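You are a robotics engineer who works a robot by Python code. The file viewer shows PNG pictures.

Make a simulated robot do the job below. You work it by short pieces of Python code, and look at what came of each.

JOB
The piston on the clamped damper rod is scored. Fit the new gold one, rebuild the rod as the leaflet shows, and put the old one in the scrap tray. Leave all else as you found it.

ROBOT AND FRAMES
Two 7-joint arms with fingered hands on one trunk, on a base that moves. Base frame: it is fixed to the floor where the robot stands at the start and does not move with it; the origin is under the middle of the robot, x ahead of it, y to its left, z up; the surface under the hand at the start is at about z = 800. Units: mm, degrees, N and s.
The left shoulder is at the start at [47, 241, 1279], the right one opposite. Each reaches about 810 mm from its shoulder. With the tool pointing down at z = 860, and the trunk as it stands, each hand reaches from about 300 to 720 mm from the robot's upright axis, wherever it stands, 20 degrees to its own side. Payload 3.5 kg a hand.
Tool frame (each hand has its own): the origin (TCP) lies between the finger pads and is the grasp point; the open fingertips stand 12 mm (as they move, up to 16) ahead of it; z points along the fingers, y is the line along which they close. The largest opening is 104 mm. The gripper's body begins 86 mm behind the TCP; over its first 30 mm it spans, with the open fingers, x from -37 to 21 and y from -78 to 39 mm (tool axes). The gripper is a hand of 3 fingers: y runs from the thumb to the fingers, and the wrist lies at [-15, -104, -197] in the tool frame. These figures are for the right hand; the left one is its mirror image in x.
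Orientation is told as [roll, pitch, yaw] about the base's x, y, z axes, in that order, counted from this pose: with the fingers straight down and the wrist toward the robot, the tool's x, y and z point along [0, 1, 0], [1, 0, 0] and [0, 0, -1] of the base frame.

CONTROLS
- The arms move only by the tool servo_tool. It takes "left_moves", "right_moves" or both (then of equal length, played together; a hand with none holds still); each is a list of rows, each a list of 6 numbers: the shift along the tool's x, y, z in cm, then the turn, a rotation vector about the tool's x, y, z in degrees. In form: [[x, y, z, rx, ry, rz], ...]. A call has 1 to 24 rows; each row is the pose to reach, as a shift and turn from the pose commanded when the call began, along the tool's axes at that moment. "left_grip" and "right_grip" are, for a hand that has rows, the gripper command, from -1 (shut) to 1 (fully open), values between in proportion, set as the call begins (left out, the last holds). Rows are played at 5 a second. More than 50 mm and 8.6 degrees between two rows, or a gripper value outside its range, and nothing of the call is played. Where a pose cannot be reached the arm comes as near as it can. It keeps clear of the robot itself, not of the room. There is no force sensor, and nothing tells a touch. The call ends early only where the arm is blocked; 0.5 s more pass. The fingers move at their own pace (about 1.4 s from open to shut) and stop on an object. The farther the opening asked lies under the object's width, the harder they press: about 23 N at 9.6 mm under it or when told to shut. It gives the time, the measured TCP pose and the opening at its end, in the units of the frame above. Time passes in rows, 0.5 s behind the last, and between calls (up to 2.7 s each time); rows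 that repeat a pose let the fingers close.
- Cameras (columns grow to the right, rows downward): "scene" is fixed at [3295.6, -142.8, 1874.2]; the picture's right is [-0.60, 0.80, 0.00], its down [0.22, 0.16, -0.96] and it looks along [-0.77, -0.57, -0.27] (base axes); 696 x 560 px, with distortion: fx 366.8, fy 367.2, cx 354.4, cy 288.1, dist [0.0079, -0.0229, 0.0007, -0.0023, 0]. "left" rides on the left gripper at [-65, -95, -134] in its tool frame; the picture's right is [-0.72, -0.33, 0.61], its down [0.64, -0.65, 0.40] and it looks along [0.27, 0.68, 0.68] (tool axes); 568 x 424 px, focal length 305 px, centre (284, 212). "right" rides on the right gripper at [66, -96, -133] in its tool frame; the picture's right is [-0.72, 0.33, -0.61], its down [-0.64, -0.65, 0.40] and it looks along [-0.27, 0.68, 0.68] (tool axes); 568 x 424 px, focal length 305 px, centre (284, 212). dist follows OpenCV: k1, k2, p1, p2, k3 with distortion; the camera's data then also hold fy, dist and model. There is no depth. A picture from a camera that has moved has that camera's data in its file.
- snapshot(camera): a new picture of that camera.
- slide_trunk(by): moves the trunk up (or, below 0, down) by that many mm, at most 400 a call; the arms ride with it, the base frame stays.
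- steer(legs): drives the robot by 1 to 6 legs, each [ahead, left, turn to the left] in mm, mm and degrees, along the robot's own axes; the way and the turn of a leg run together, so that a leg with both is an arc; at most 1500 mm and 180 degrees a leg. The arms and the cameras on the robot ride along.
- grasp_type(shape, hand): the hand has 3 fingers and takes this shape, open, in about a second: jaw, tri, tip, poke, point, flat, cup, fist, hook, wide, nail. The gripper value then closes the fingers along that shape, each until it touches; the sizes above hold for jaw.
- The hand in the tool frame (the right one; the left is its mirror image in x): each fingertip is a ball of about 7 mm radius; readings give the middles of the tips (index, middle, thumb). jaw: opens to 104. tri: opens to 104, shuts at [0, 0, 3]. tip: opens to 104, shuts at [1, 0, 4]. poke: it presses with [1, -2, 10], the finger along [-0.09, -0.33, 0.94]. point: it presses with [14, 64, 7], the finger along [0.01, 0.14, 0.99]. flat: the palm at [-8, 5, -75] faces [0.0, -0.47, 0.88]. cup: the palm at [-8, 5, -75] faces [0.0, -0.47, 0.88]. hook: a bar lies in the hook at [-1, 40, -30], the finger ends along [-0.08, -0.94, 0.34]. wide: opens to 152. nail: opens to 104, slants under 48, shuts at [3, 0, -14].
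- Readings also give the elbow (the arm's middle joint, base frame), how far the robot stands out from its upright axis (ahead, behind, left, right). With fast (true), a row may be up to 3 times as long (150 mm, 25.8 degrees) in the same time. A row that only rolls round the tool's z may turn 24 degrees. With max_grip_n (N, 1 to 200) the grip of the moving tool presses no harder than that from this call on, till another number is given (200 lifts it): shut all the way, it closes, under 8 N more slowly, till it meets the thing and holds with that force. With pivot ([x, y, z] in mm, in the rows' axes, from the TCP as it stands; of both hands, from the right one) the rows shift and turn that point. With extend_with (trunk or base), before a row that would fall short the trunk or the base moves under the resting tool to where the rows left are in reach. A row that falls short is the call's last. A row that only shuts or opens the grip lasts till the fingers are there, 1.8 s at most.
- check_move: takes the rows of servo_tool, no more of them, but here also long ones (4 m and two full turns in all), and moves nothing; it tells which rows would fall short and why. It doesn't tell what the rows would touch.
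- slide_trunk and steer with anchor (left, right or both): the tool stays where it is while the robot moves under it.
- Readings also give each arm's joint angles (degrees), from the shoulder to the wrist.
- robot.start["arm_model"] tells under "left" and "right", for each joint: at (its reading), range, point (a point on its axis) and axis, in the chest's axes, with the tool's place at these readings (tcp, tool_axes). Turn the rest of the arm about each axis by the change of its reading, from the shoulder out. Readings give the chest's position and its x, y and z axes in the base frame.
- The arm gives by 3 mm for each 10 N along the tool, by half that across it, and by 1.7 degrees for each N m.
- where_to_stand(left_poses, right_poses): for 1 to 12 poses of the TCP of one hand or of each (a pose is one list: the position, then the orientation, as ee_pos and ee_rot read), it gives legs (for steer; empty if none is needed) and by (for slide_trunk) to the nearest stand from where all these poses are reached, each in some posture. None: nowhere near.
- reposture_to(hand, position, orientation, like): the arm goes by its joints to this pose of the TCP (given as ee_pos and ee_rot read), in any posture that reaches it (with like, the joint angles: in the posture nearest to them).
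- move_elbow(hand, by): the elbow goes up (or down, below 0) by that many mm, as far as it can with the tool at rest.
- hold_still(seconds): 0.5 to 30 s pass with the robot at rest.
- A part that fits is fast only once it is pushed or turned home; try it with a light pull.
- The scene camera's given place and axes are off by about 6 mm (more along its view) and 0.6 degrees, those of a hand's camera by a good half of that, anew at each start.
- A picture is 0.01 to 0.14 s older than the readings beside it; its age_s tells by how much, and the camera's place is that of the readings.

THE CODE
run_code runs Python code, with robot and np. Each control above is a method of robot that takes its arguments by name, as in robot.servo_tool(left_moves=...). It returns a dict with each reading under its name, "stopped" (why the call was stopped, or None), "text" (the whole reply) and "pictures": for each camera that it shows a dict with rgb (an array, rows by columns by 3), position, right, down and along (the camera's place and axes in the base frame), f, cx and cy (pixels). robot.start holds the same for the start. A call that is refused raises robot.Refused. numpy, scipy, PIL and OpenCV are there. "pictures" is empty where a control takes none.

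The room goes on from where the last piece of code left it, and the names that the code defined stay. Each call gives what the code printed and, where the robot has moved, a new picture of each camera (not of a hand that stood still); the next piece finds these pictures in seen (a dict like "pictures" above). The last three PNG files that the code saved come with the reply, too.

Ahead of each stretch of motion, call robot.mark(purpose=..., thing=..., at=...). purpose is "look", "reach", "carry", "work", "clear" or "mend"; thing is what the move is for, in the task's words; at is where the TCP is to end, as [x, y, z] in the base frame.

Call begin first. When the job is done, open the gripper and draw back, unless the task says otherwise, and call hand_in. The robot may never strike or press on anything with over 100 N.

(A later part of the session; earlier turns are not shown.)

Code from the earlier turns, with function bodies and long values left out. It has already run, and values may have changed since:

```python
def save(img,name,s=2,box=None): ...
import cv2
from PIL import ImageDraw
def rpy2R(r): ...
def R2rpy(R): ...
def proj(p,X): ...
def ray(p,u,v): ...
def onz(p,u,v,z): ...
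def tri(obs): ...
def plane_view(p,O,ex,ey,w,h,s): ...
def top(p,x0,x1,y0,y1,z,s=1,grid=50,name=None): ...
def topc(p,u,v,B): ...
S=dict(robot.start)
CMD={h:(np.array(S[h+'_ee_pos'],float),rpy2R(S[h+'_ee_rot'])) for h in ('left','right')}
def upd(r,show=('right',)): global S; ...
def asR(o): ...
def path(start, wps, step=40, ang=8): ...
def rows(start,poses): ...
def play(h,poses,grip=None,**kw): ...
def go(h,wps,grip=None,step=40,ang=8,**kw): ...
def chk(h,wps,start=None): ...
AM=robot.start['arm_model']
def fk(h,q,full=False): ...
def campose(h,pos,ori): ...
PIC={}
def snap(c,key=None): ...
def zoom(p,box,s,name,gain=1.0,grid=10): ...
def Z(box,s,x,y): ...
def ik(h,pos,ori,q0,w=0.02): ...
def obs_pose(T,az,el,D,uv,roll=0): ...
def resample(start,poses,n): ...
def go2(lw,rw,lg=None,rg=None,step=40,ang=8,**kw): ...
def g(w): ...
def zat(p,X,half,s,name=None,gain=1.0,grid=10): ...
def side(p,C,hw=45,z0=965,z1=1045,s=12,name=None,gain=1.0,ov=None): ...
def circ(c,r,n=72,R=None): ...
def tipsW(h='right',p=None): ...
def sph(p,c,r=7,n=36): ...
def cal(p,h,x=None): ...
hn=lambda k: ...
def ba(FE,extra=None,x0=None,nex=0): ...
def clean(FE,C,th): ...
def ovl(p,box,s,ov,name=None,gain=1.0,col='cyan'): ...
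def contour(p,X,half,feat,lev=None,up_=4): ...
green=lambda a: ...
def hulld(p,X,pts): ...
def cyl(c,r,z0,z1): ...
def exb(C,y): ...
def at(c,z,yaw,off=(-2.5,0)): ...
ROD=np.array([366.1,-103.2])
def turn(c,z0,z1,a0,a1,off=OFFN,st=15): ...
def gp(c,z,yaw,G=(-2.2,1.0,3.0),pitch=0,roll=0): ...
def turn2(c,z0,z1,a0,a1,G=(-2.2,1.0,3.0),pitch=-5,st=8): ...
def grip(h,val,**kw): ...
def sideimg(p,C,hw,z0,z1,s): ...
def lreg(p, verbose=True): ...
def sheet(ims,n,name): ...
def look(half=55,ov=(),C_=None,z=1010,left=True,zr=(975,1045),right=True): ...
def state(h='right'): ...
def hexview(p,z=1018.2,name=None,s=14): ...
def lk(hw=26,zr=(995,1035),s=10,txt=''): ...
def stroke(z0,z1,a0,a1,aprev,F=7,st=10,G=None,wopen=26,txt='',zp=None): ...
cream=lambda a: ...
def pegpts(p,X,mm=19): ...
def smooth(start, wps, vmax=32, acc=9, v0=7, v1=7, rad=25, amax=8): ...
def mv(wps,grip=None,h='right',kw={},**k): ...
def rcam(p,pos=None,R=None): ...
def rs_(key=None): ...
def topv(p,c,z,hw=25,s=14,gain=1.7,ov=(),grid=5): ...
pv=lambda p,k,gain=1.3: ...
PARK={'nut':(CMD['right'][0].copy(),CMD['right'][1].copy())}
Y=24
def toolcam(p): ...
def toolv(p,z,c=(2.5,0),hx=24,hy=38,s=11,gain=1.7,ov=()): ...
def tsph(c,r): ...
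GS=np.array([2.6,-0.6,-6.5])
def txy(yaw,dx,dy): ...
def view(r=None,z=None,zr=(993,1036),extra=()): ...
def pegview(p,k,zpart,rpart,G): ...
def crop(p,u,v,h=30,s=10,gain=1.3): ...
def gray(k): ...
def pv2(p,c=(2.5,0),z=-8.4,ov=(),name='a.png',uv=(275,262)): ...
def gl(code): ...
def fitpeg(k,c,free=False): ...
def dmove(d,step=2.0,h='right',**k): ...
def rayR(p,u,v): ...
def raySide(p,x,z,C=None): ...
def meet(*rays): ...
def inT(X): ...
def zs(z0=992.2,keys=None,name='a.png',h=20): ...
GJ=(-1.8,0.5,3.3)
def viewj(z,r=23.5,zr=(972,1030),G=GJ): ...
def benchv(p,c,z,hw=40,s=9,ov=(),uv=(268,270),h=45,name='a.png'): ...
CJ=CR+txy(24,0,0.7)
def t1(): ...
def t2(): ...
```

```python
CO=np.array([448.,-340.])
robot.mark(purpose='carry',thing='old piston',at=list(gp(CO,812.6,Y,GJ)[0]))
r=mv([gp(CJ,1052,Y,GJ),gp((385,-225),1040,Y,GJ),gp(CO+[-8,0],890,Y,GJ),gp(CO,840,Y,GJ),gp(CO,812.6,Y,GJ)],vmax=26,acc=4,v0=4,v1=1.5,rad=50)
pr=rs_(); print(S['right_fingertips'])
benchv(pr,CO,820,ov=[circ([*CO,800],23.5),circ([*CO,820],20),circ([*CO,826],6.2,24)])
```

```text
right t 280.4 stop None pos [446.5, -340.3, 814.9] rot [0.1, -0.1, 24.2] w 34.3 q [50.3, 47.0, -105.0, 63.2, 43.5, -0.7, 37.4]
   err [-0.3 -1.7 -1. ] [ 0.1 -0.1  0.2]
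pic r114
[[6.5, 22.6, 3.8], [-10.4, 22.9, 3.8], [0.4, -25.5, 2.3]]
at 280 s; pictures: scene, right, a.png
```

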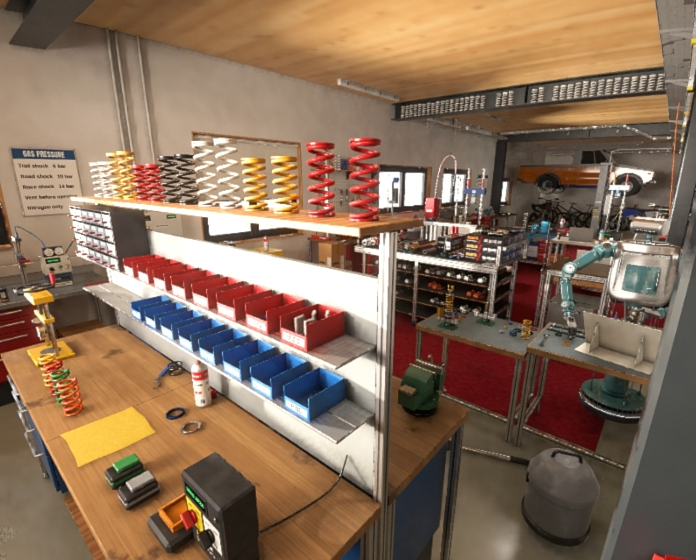

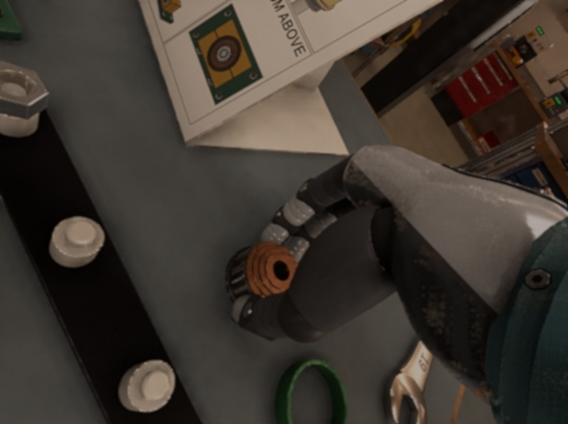

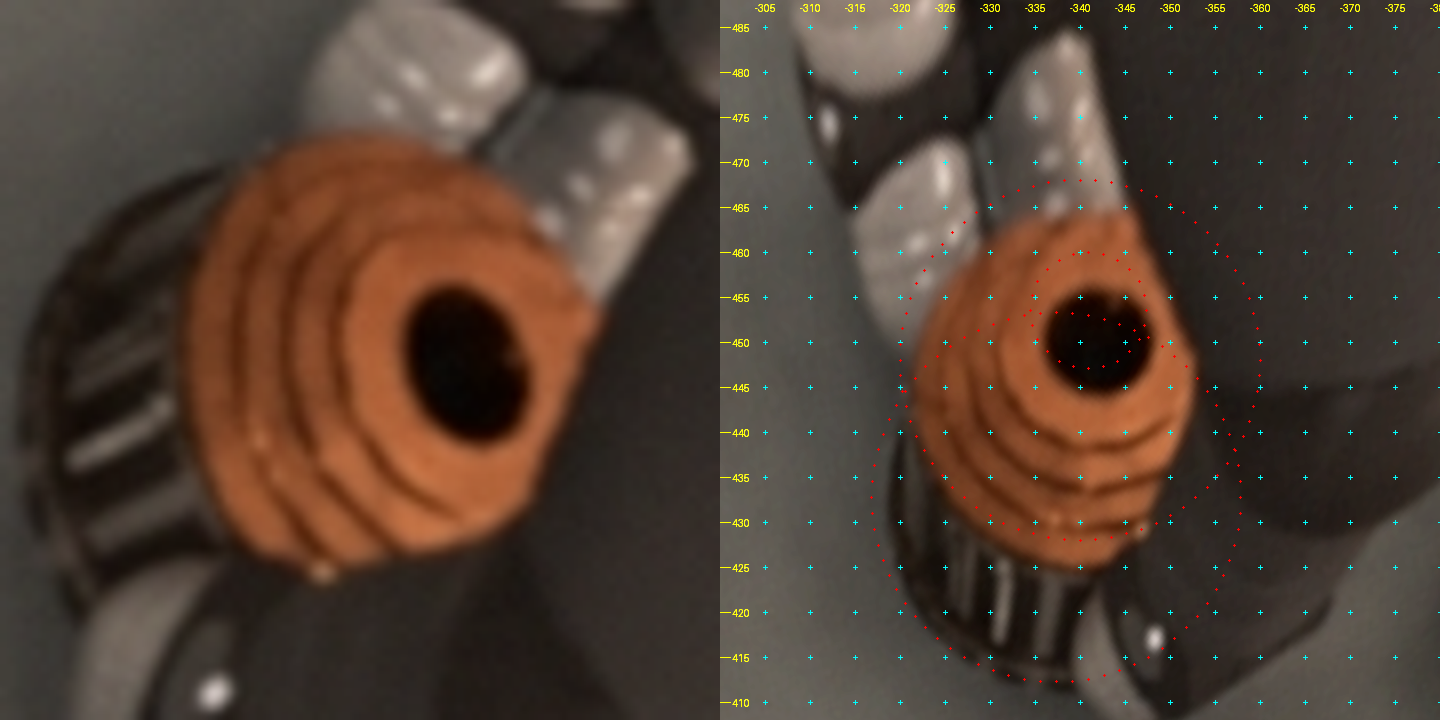

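```python
def hole(k,u=282,v=271,h=14):
    a=PIC[k]['rgb'][v-h:v+h,u-h:u+h,0].astype('f4'); m=np.clip(45-a,0,20)
    n,l,st_,ce=cv2.connectedComponentsWithStats((m>0).astype('u1')); i=l[h,h]; w_=m*(l==i); yy,xx=np.mgrid[:2*h,:2*h]
    return np.round([(w_*xx).sum()/w_.sum()+u-h,(w_*yy).sum()/w_.sum()+v-h,(l==i).sum()],2)
print(hole('r113'),hole('r114'))
robot.mark(purpose='clear',thing='old piston',at=list(gp(CO,850,Y,GJ)[0]))
r=grip('right',g(56),max_grip_n=200)
pr=rs_(); print(hole('r115'))
benchv(pr,CO,820,ov=[circ([*CO,800],23.5),circ([*CO,820],20),circ([*CO,826],6.2,24)])
```

```text
[281.19 269.48 249.  ] [280.57 270.33 214.  ]
right t 281.7 stop None pos [445.4, -339.8, 816.3] rot [0.0, 0.0, 24.2] w 54.7 q [50.2, 46.8, -105.0, 63.0, 43.5, -0.7, 37.4]
   tips [[6.6, 35.0, 3.8], [-10.7, 35.2, 4.4], [0.0, -35.6, 2.7]] [[474.6, -319.4, 812.5], [481.9, -335.1, 811.9], [412.9, -354.4, 813.6]]
pic r115
[281.92 269.74 217.  ]
at 282 s; pictures: scene, right, a.png
```

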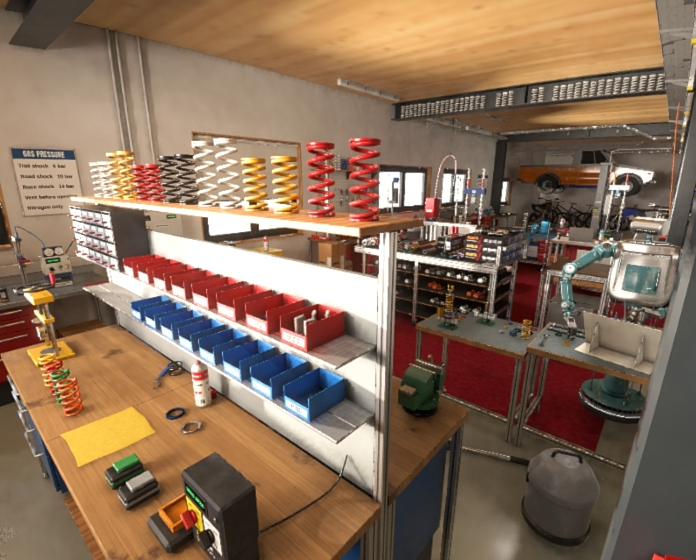

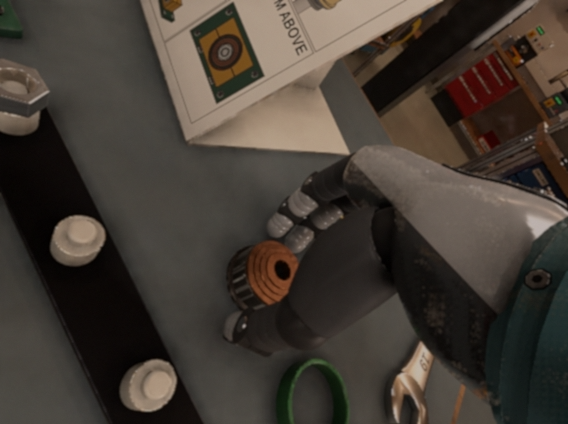

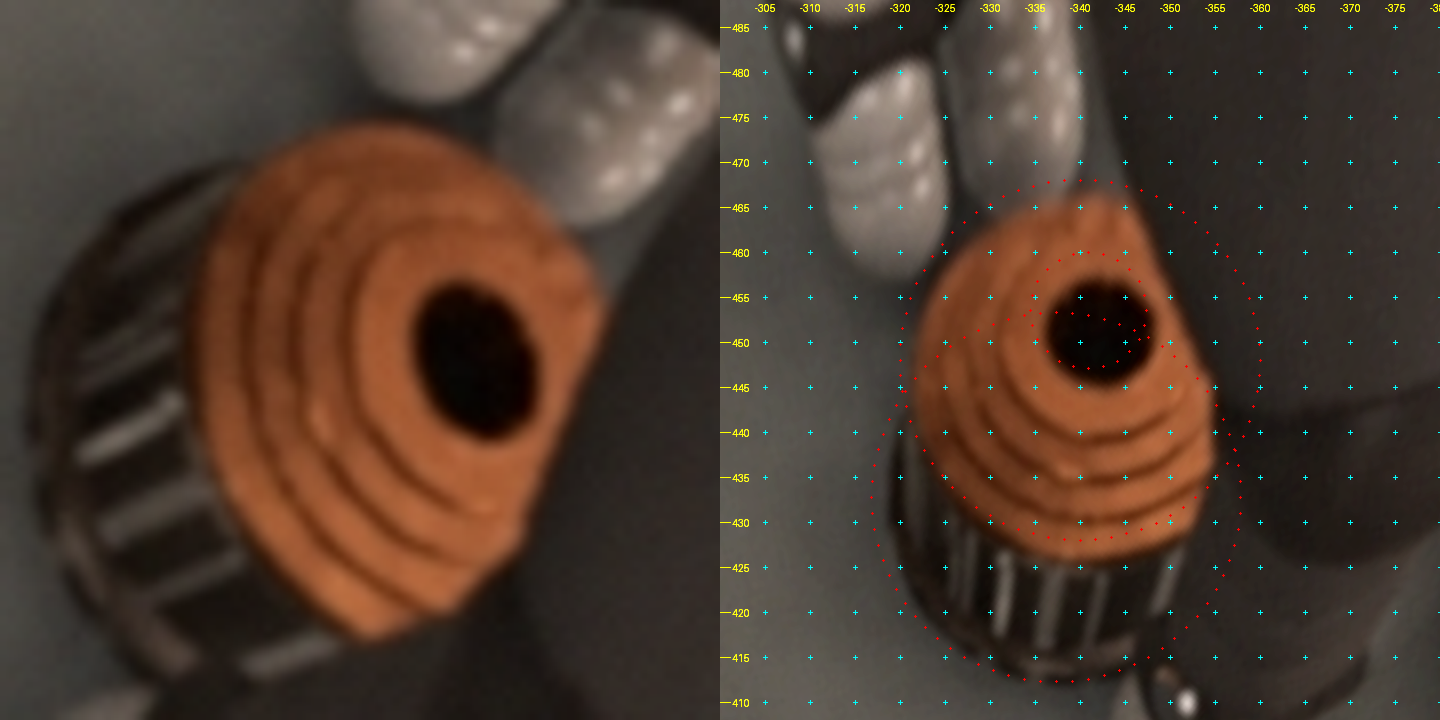

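```python
PARK['old']=CMD['right']; CO=np.array([446.,-341.7])
def t1():
    for yw in (24,15):
        for dz in (110,90,70):
            r=robot.check_move(right_moves=rows(CMD['right'],[(lambda w:(w[0],rpy2R(w[1])))(gp((583,-346),z,yw,GJ)) for z in (950,813+dz)]))
            w=gp((583,-346),813+dz,yw,GJ); q,e=ik('right',w[0],w[1],S['right_joint angles'])
            print(yw,dz,r['text'].split('right fingertips')[0].replace('\n',' | ')[:110],np.round(q),round(e,1))
    w=gp((583,-346),813,20,GJ); print(robot.where_to_stand(right_poses=[list(w[0])+list(w[1])])['text'])
    ims=[]
    for k in ('r108','r109','r113','r110'):
        ims.append(topv(rcam(PIC[k]),(583,-346),817.5,35,6.5,1.4,ov=[circ([583,-346,817.5],21),circ([583,-346,800],23)],grid=10))
    sheet(ims,4,'a.png')
t1(); print({k:S[k] for k in S if 'chest' in k or 'trunk' in k})
```

```text
24 110 every row is in reach |  [ 55.  37. -72.  45.  93. -32. -31.] 0.1
24 90 every row is in reach |  [ 53.  33. -67.  37.  95. -32. -39.] 0.1
24 70 every row is in reach |  [ 52.  27. -60.  26.  97. -33. -50.] 0.2
15 110 every row is in reach |  [ 60.  40. -87.  51.  84. -24.  -4.] 0.1
15 90 every row is in reach |  [ 56.  37. -82.  45.  87. -24. -12.] 0.1
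15 70 every row is in reach |  [ 53.  32. -74.  37.  90. -25. -22.] 0.1
legs: []
by: -300.0
{'trunk travel left (down, up)': [-485.0, 269.0], 'chest position': [9.1, -0.2, 1390.5], 'chest axes': [[0.9996, 0.0, -0.0269], [0.0, 1.0, 0.0], [0.0269, 0.0, 0.9996]]}
at 282 s; pictures: scene, a.png
```

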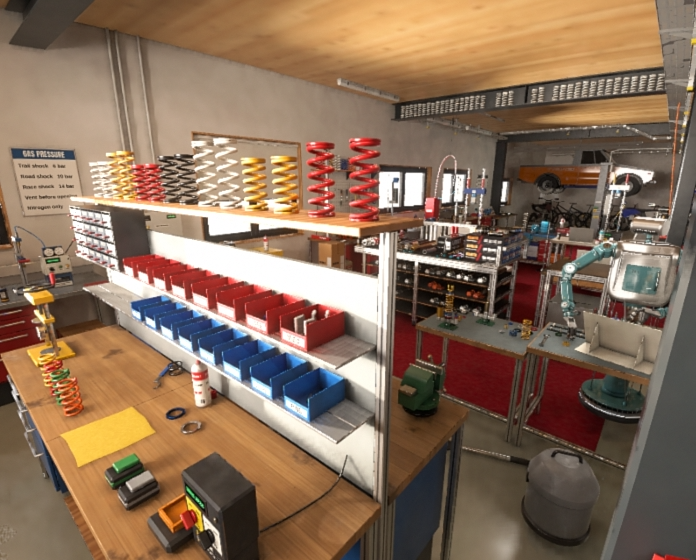

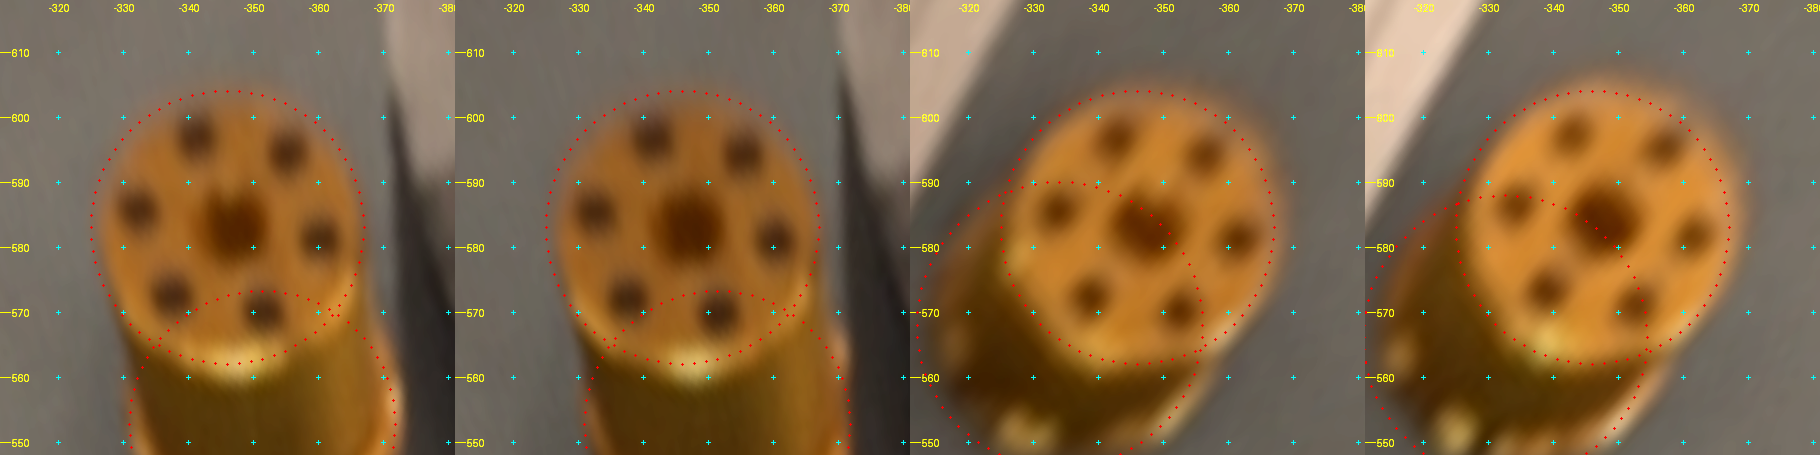

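```python
CN=np.array([583.,-347.])
robot.mark(purpose='reach',thing='new gold piston',at=list(gp(CN,813.5,Y,GJ)[0]))
r=mv([gp([448,-340],875,Y,GJ),gp(CN,946,Y,GJ)],grip=g(60),vmax=30,acc=8,v0=5,v1=8,rad=30)
def slide(by):
    b={h:np.array(S[h+'_ee_pos']) for h in ('left','right')}; c0=np.array(S['chest position'])
    r=robot.slide_trunk(by=by); upd(r,('left','right')); print('stopped',r['stopped'],'chest',np.array(S['chest position'])-c0,S['chest axes'][0])
    for h in ('left','right'):
        CMD[h]=(CMD[h][0]+[0,0,by],CMD[h][1]); print(h,'moved',np.array(S[h+'_ee_pos'])-b[h],'err',np.round(np.array(S[h+'_ee_pos'])-CMD[h][0],1))
    return r
r=slide(-110)
pr=rs_(); benchv(pr,CN,817.5,ov=[circ([*CN,800],23),circ([*CN,817.5],21),circ([*CN,817.5],6.2,24)],uv=(255,280))
```

```text
right t 284.2 stop None pos [581.9, -344.9, 947.0] rot [0.0, 0.0, 24.2] w 60.4 q [85.4, 32.0, -147.9, 51.2, 15.2, 15.4, 102.0]
   err [ 0.1  0.7 -2.3] [0.  0.  0.2]
left t 286.1 stop None pos [434.7, 3.7, 903.5] rot [0.2, -43.0, -55.1] w 63.3 q [26.2, 35.8, -61.8, 100.3, 24.8, -0.7, 11.4]
right t 286.1 stop None pos [581.1, -346.3, 839.5] rot [0.0, -0.1, 24.2] w 60.4 q [90.2, 35.8, -146.9, 59.1, 15.4, 11.0, 98.6]
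stopped None chest [  16.3   -0.7 -109.4] [0.9972, 0.0, -0.0744]
left moved [   0.3    1.6 -110. ] err [-0.3  3.7  0.5]
right moved [  -0.8   -1.4 -107.5] err [-0.7 -0.7  0.2]
pic r116
at 286 s; pictures: scene, right, left, a.png
```

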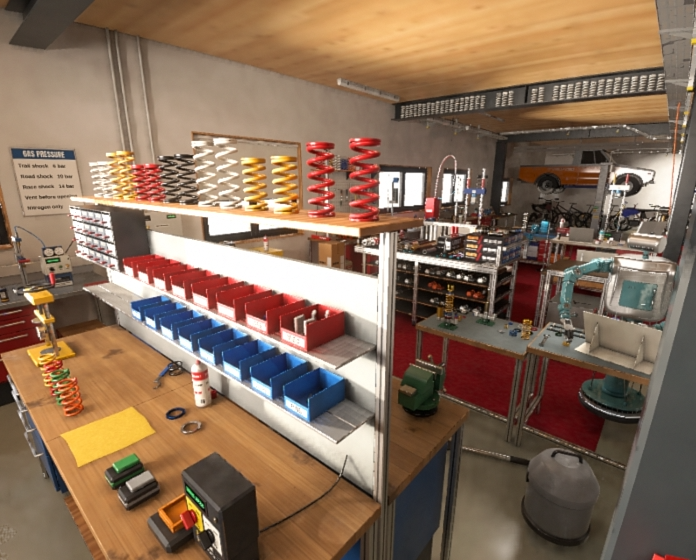

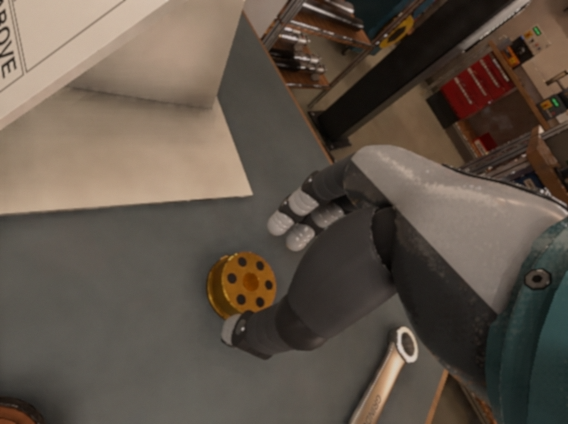

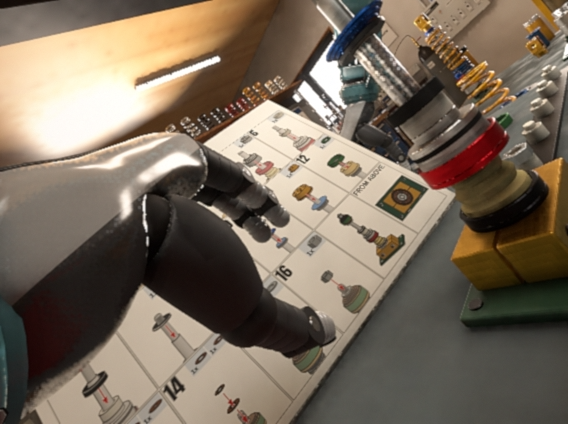

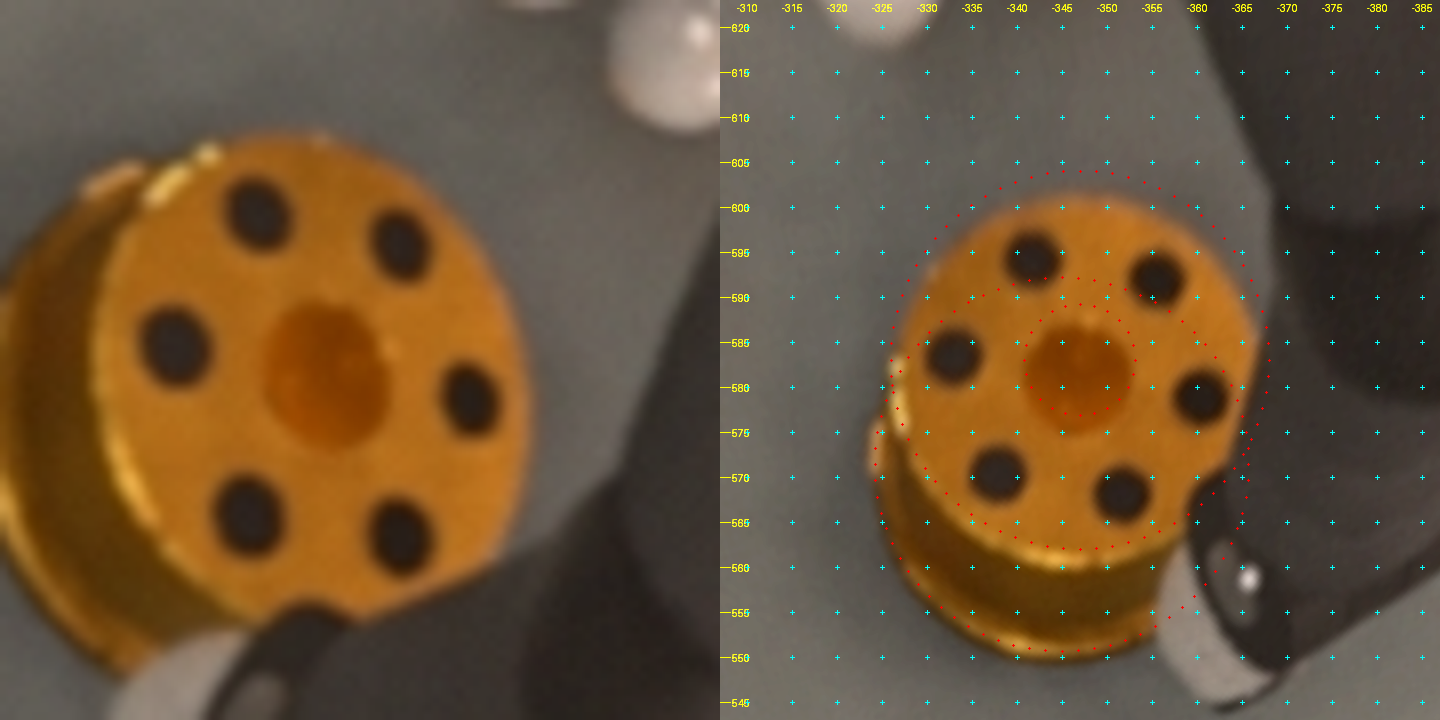

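```python
CN2=np.array([582.3,-346.7])+txy(24,0,1.2)
r=mv([gp(CN2,826,Y,GJ),gp(CN2,813.0,Y,GJ)],grip=g(54),vmax=9,acc=3,v0=4,v1=3,rad=5)
pr=rs_()
r=grip('right',-1,max_grip_n=6)
pr2=rs_()
def tv(p,z,r=21,G=GJ): return toolv(p,z,c=(-2,0),hx=32,hy=40,s=9,ov=[circ([G[0],G[1],z],r),circ([G[0],G[1],z],6,24)])
sheet([tv(pr,-1.2),tv(pr2,-1.2),tv(PIC['r113'],-1.2)],3,'a.png')
```

```text
right t 287.4 stop None pos [582.0, -347.1, 817.2] rot [0.0, 0.0, 24.2] w 54.1 q [84.8, 34.4, -143.7, 53.4, 15.7, 12.4, 97.2]
   err [-0.2 -2.3  0.9] [0.  0.  0.2]
pic r117
right t 288.7 stop None pos [581.8, -347.1, 817.0] rot [0.0, 0.0, 24.2] w 34.5 q [84.8, 34.4, -143.7, 53.4, 15.7, 12.4, 97.1]
   tips [[5.7, 24.0, 4.3], [-11.4, 24.8, 4.8], [0.3, -25.9, 2.9]] [[601.4, -332.1, 812.7], [609.1, -347.3, 812.2], [558.1, -357.4, 814.1]]
pic r118
at 289 s; pictures: scene, right, a.png
```

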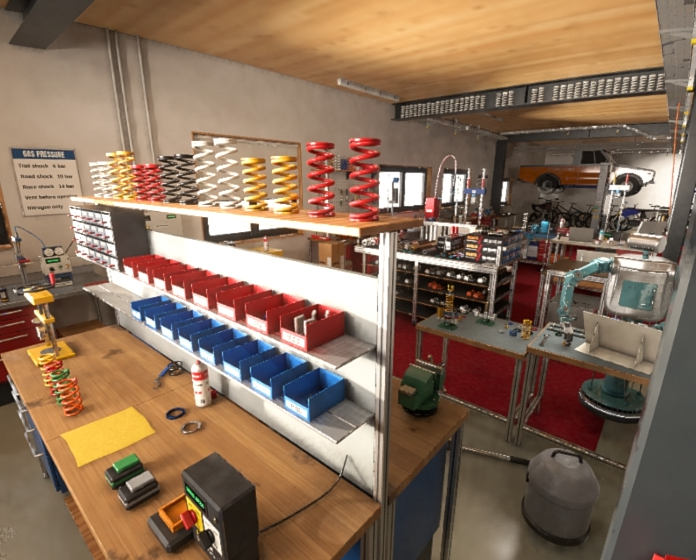

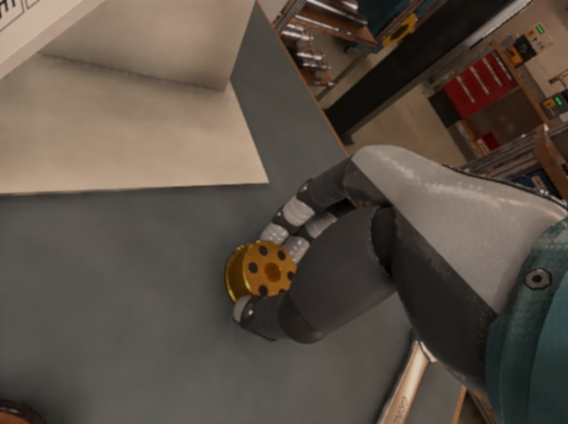

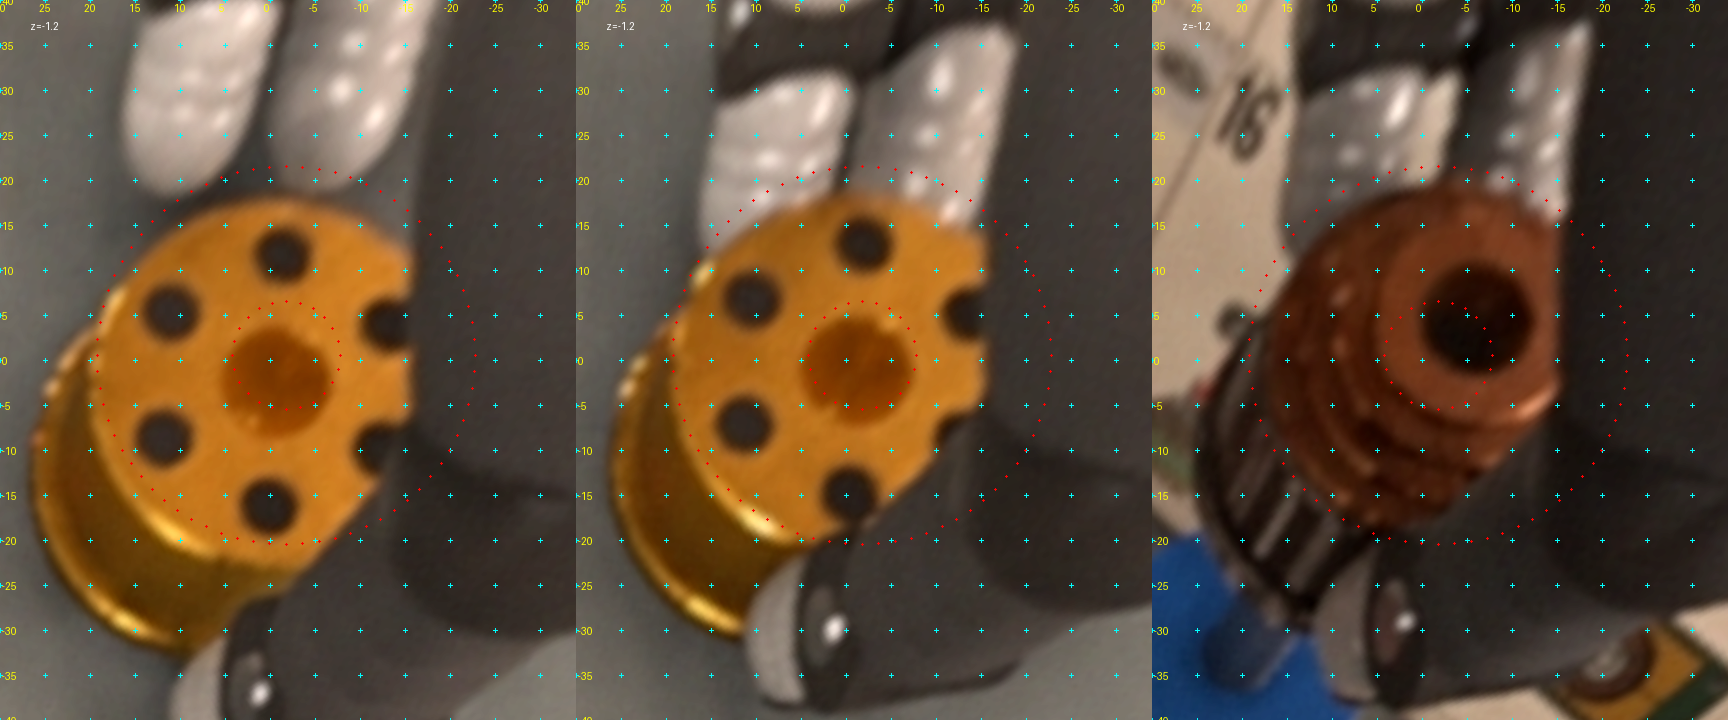

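```python
robot.mark(purpose='carry',thing='new gold piston',at=list(gp(CJ,995,Y,GJ)[0]))
r=slide(110)
print(S['right_gripper_width'],S['right_joint angles'])
poses=smooth(CMD['right'],[gp((480,-350),1010,Y,GJ),gp((390,-240),1056,Y,GJ),gp(CJ,1056,Y,GJ),gp(CJ,1045,Y,GJ)],vmax=32,acc=6,v0=6,v1=3,rad=50)
print(len(poses)); _=chk('right',poses)
```

```text
left t 290.6 stop None pos [435.4, 2.3, 1010.8] rot [0.2, -43.0, -55.0] w 63.3 q [27.5, 35.0, -64.5, 96.7, 23.3, 1.0, 15.4]
right t 290.6 stop None pos [581.3, -345.3, 923.3] rot [0.1, 0.0, 24.2] w 33.2 q [78.9, 31.2, -141.8, 44.5, 9.4, 17.1, 104.3]
stopped None chest [-16.7  -0.6 109.7] [0.9996, 0.0, -0.0274]
left moved [3.000e-01 1.000e-01 1.089e+02] err [ 0.4  2.3 -2.2]
right moved [ -0.5   1.8 106.3] err [-0.9 -0.5 -3. ]
33.2 [78.9, 31.2, -141.8, 44.5, 9.4, 17.1, 104.3]
18
right hand would fall short: row 14, 15, 16, 17, 18 (row 14: joint 5, 7 at its end (1 is at the shoulder); short by 21.0 mm and 0.0 degrees; another posture of the arm reaches the last pose; with extend_with the robot looks for a place from which the rows are in reach)
right fingertips at the last pose, as now bent (base frame): [[385.0, -85.0, 1043.0], [392.0, -100.0, 1043.0], [342.0, -111.0, 1044.0]]
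at 291 s; pictures: scene, right, left
```

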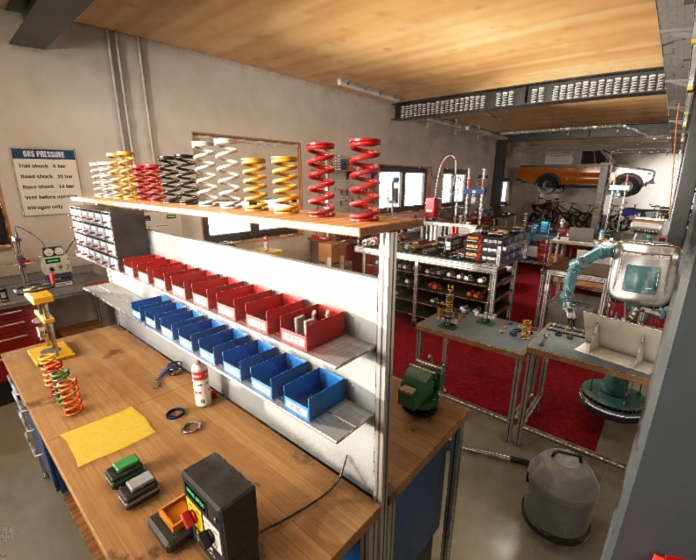

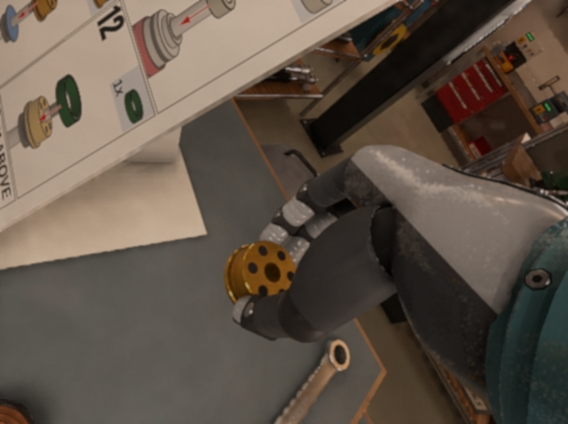

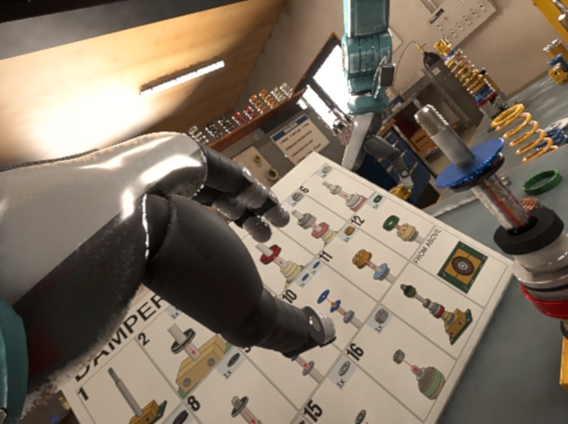

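```python
def trial(wps,**k):
    ps=smooth(CMD['right'],wps,**k)
    if len(ps)>24: ps=[ps[int(round(i))] for i in np.linspace(0,len(ps)-1,24)]
    r=robot.check_move(right_moves=rows(CMD['right'],ps)); return r['text'].split('right fingertips')[0].replace('\n',' | ')[:130]
end=[gp(CJ,1056,Y,GJ),gp(CJ,1045,Y,GJ)]
kk=dict(vmax=32,acc=6,v0=6,v1=3,rad=50)
for nm,w in (('a',[gp((450,-340),930,Y,GJ),gp((385,-230),1056,Y,GJ)]),
             ('b',[gp((430,-350),930,Y,GJ),gp((385,-230),1056,Y,GJ)]),
             ('c',[gp((470,-350),960,10,GJ),gp((385,-230),1056,14,GJ)]),
             ('d',[gp((480,-350),1010,12,GJ),gp((385,-230),1056,18,GJ)]),
             ('e',[gp((470,-350),960,Y,GJ),gp((385,-230),1056,Y,GJ)])):
    print(nm,trial(w+end,**kk))
```

```text
a every row is in reach | 
b every row is in reach | 
c every row is in reach | 
d right hand would fall short: row 13, 14, 15, 16, 17, 18 (row 13: joint 5, 7 at its end (1 is at the shoulder); short by 12.0 mm an
e every row is in reach |
at 291 s; pictures: scene
```

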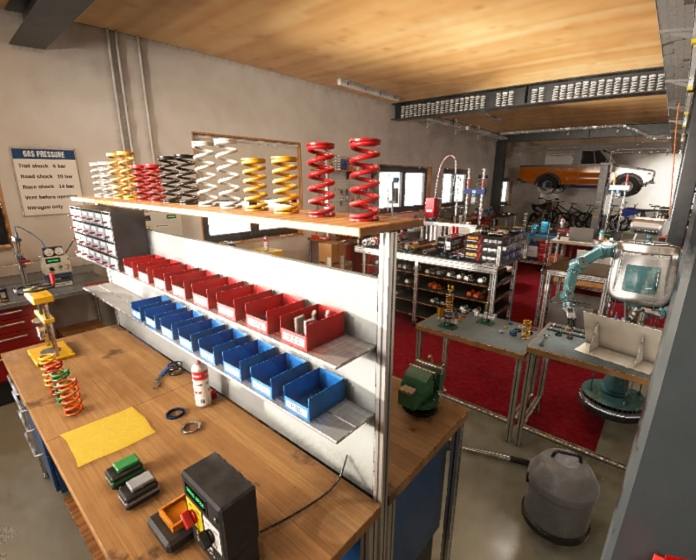

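```python
r=mv([gp((450,-340),930,Y,GJ),gp((385,-230),1056,Y,GJ)]+end,**kk)
print(S['right_joint angles'])
pr,pl=viewj(-1.2,21,zr=(1008,1066))
```

```text
right t 294.7 stop None pos [365.9, -100.4, 1047.2] rot [0.0, 0.0, 24.2] w 32.8 q [85.9, 40.0, -117.4, 129.9, 25.7, -62.8, 87.9]
   err [-0.4 -1.4 -1.1] [0.  0.  0.2]
[85.9, 40.0, -117.4, 129.9, 25.7, -62.8, 87.9]
pic r119
   w 32.8 [[5.7, 24.0, 4.3], [-11.4, 24.8, 4.8], [0.3, -25.9, 2.9]]
at 295 s; pictures: scene, right, w1.png
```

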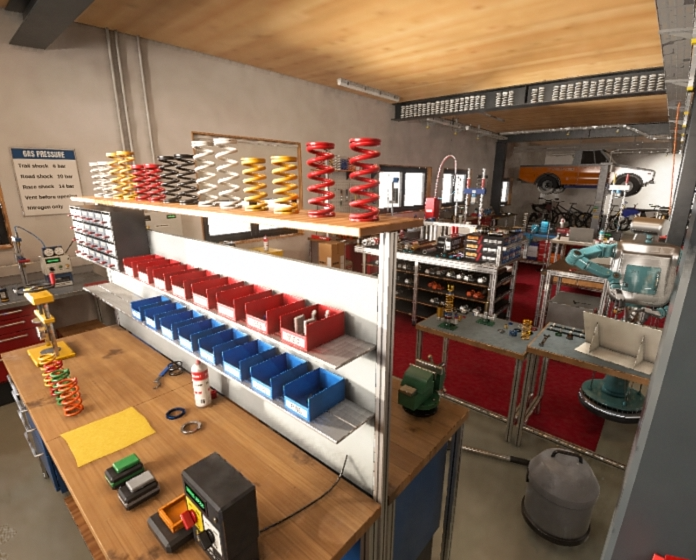

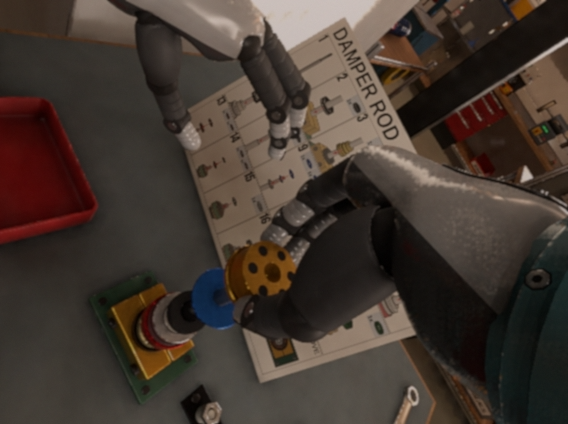

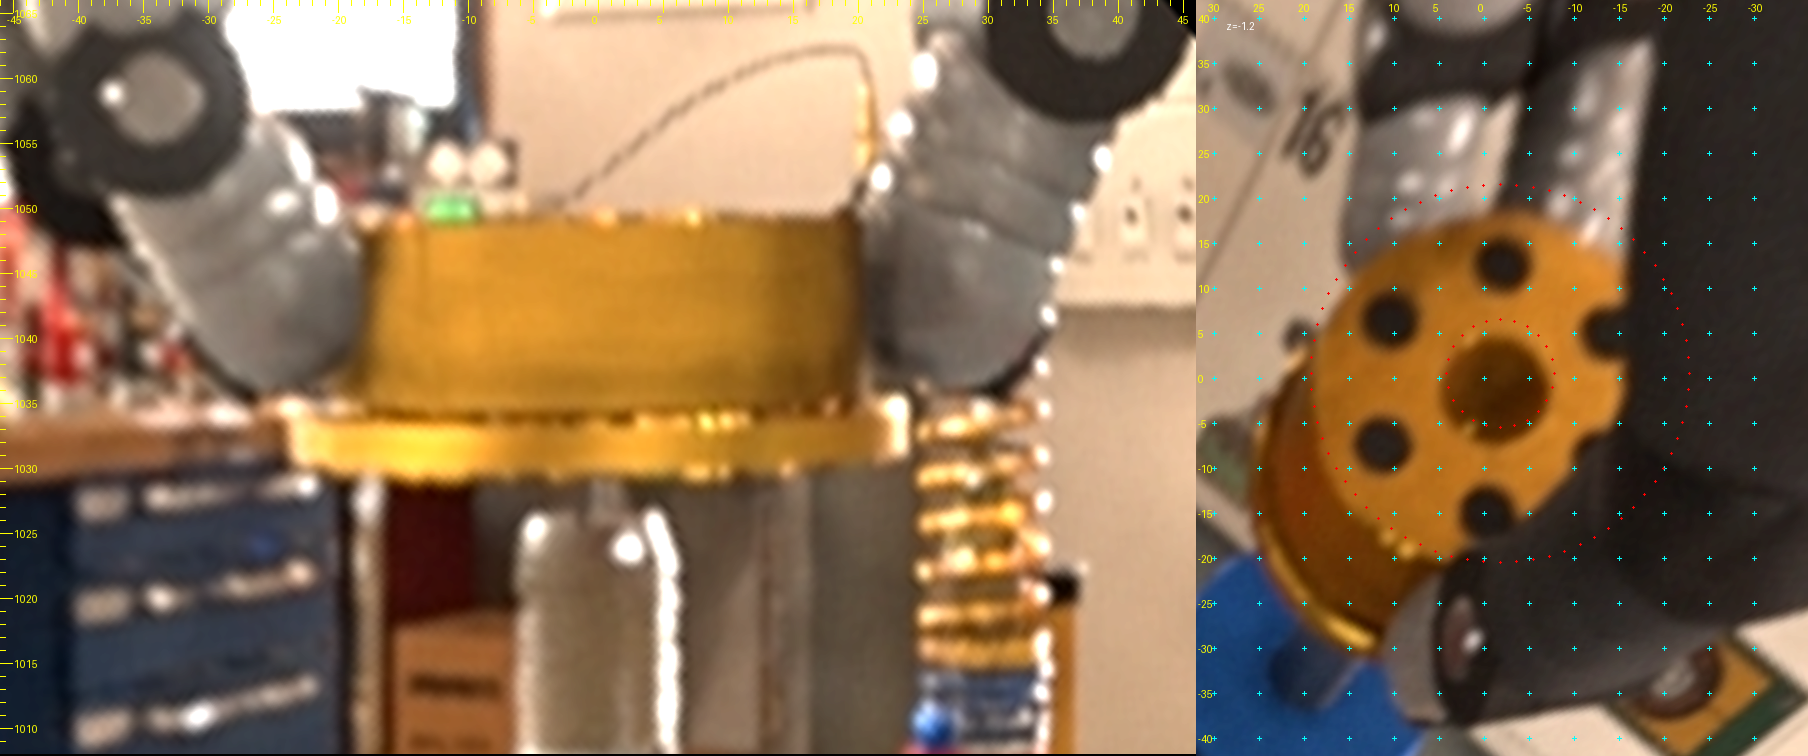

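```python
def sideR(p,z0=930,z1=1075,hw=34,s=7,gain=1.7):
    im=side(p,ROD,hw,z0,z1,s,None,gain=gain); d=ImageDraw.Draw(im)
    for x in (-6,0,6): 
        for y in range(0,im.height,8): d.point(((x+hw)*s,y),fill='cyan'); d.point(((x+hw)*s,y+1),fill='cyan')
    return im
sheet([sideR(rcam(PIC[k]),hw=40) for k in ('r110','r113','r119')],3,'a.png')
```

```text
at 295 s; pictures: a.png
```

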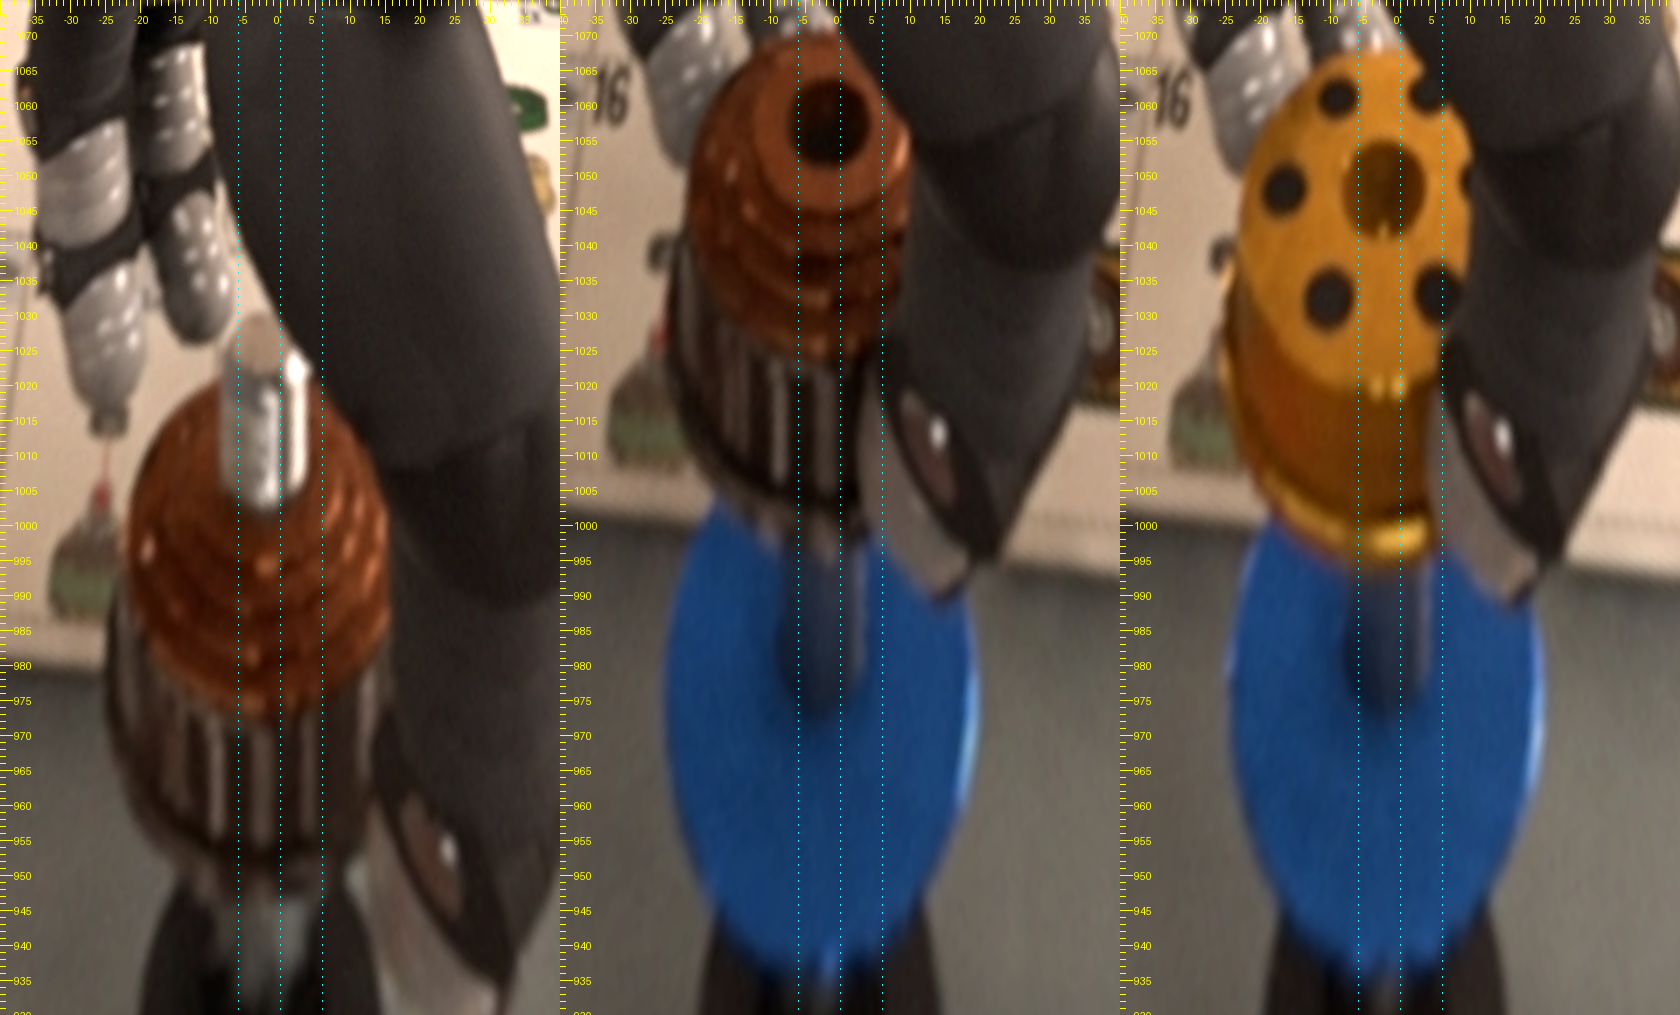

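```python
r=mv([gp(CJ,1034,Y,GJ)],vmax=2.5,acc=1,v0=2,v1=2.5)
pr,pl=viewj(-1.2,21,zr=(1000,1058))
```

```text
right t 296.0 stop None pos [363.9, -99.6, 1036.9] rot [0.0, -0.1, 24.2] w 32.8 q [84.0, 39.8, -117.8, 129.0, 23.5, -62.5, 88.4]
   err [-2.4 -0.6 -0.4] [ 0.  -0.1  0.2]
pic r120
   w 32.8 [[5.7, 24.0, 4.3], [-11.4, 24.8, 4.8], [-1.1, -24.1, 2.8]]
at 296 s; pictures: scene, right, w2.png
```

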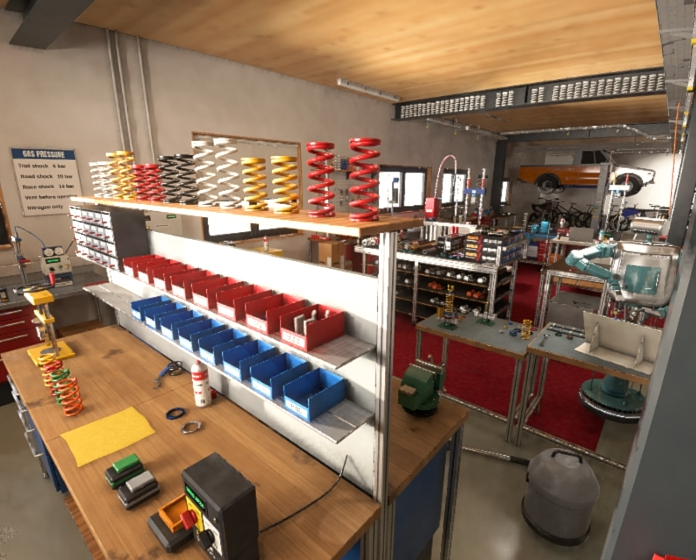

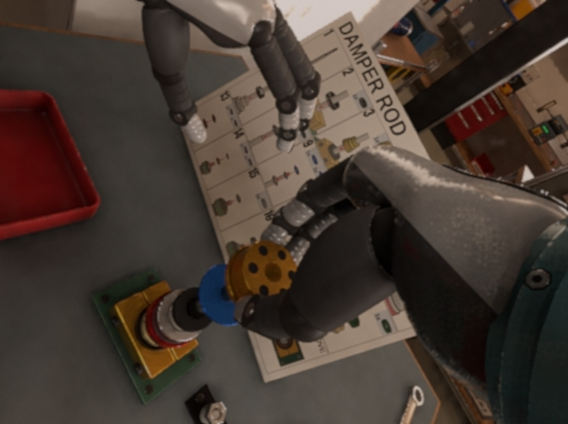

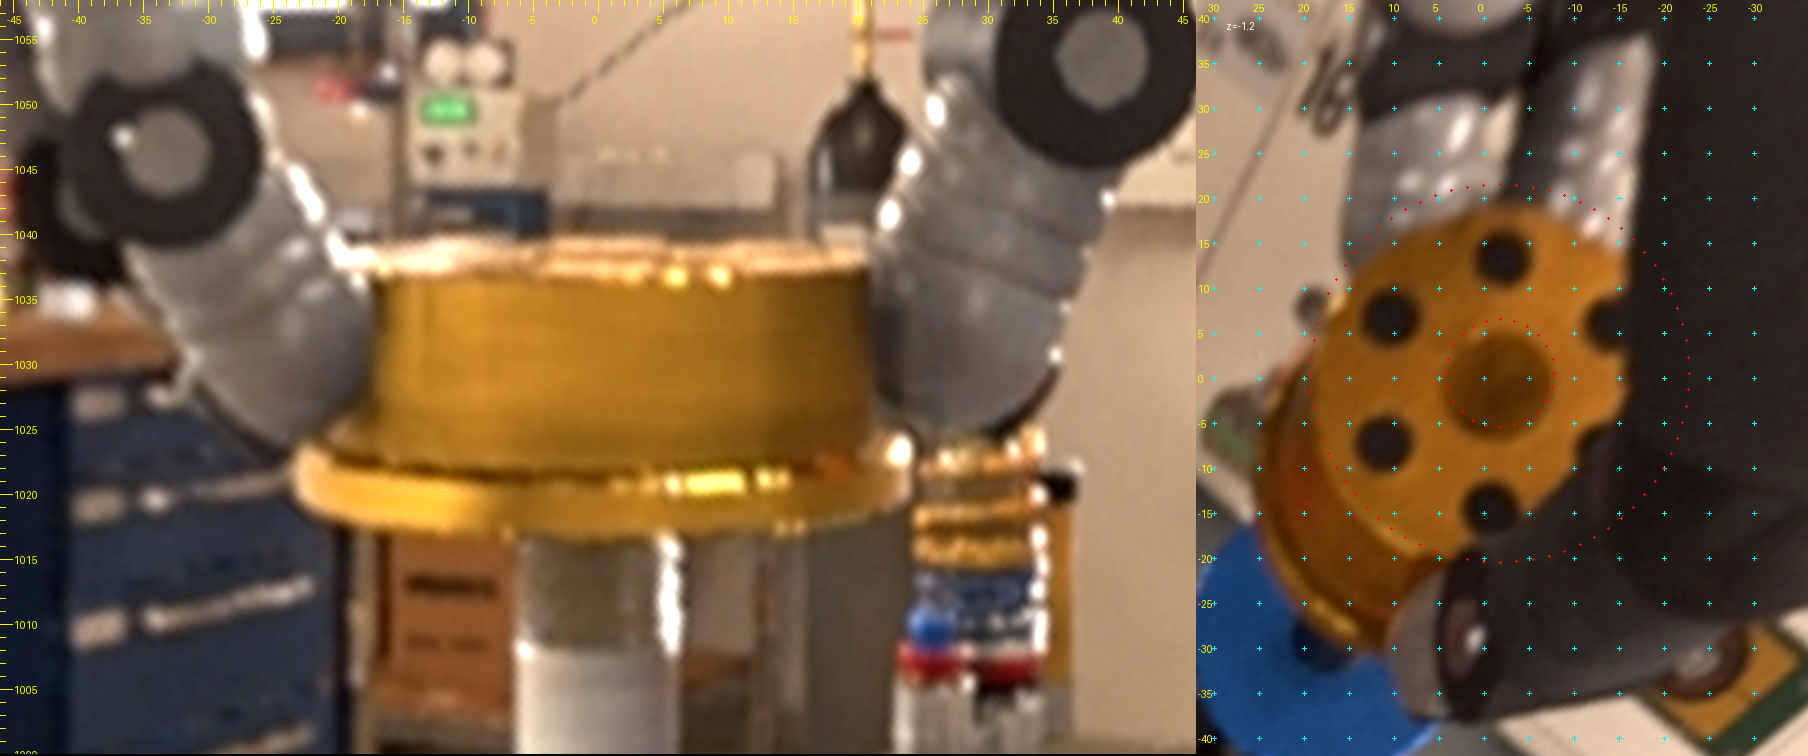

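```python
r=mv([gp(CJ,995.6,Y,GJ)],vmax=7,acc=1.5,v0=3,v1=1.5)
pr,pl=viewj(-1.2,21)
robot.mark(purpose='clear',thing='new gold piston',at=list(gp(CJ,1046,Y,GJ)[0]))
r=grip('right',g(57),max_grip_n=200)
pr,pl=viewj(-1.2,21)
```

```text
right t 298.0 stop None pos [365.4, -100.0, 997.8] rot [0.0, -0.1, 24.1] w 32.8 q [78.8, 38.2, -119.3, 123.9, 17.5, -60.1, 90.1]
   err [-0.9 -1.  -1.1] [ 0.  -0.1  0.1]
pic r121
   w 32.8 [[5.7, 24.0, 4.3], [-11.4, 24.8, 4.8], [-0.1, -26.1, 3.2]]
right t 299.3 stop None pos [364.1, -99.6, 998.2] rot [0.0, 0.0, 24.2] w 56.1 q [78.7, 38.1, -119.4, 123.9, 17.5, -60.1, 90.1]
   tips [[6.4, 35.7, 4.0], [-11.0, 35.6, 4.2], [0.0, -35.5, 3.1]] [[394.0, -79.1, 994.2], [401.1, -95.0, 994.0], [331.7, -114.2, 995.1]]
pic r122
   w 56.1 [[6.4, 35.7, 4.0], [-11.0, 35.6, 4.2], [0.0, -35.5, 3.1]]
at 299 s; pictures: scene, right, w0.png, w1.png
```

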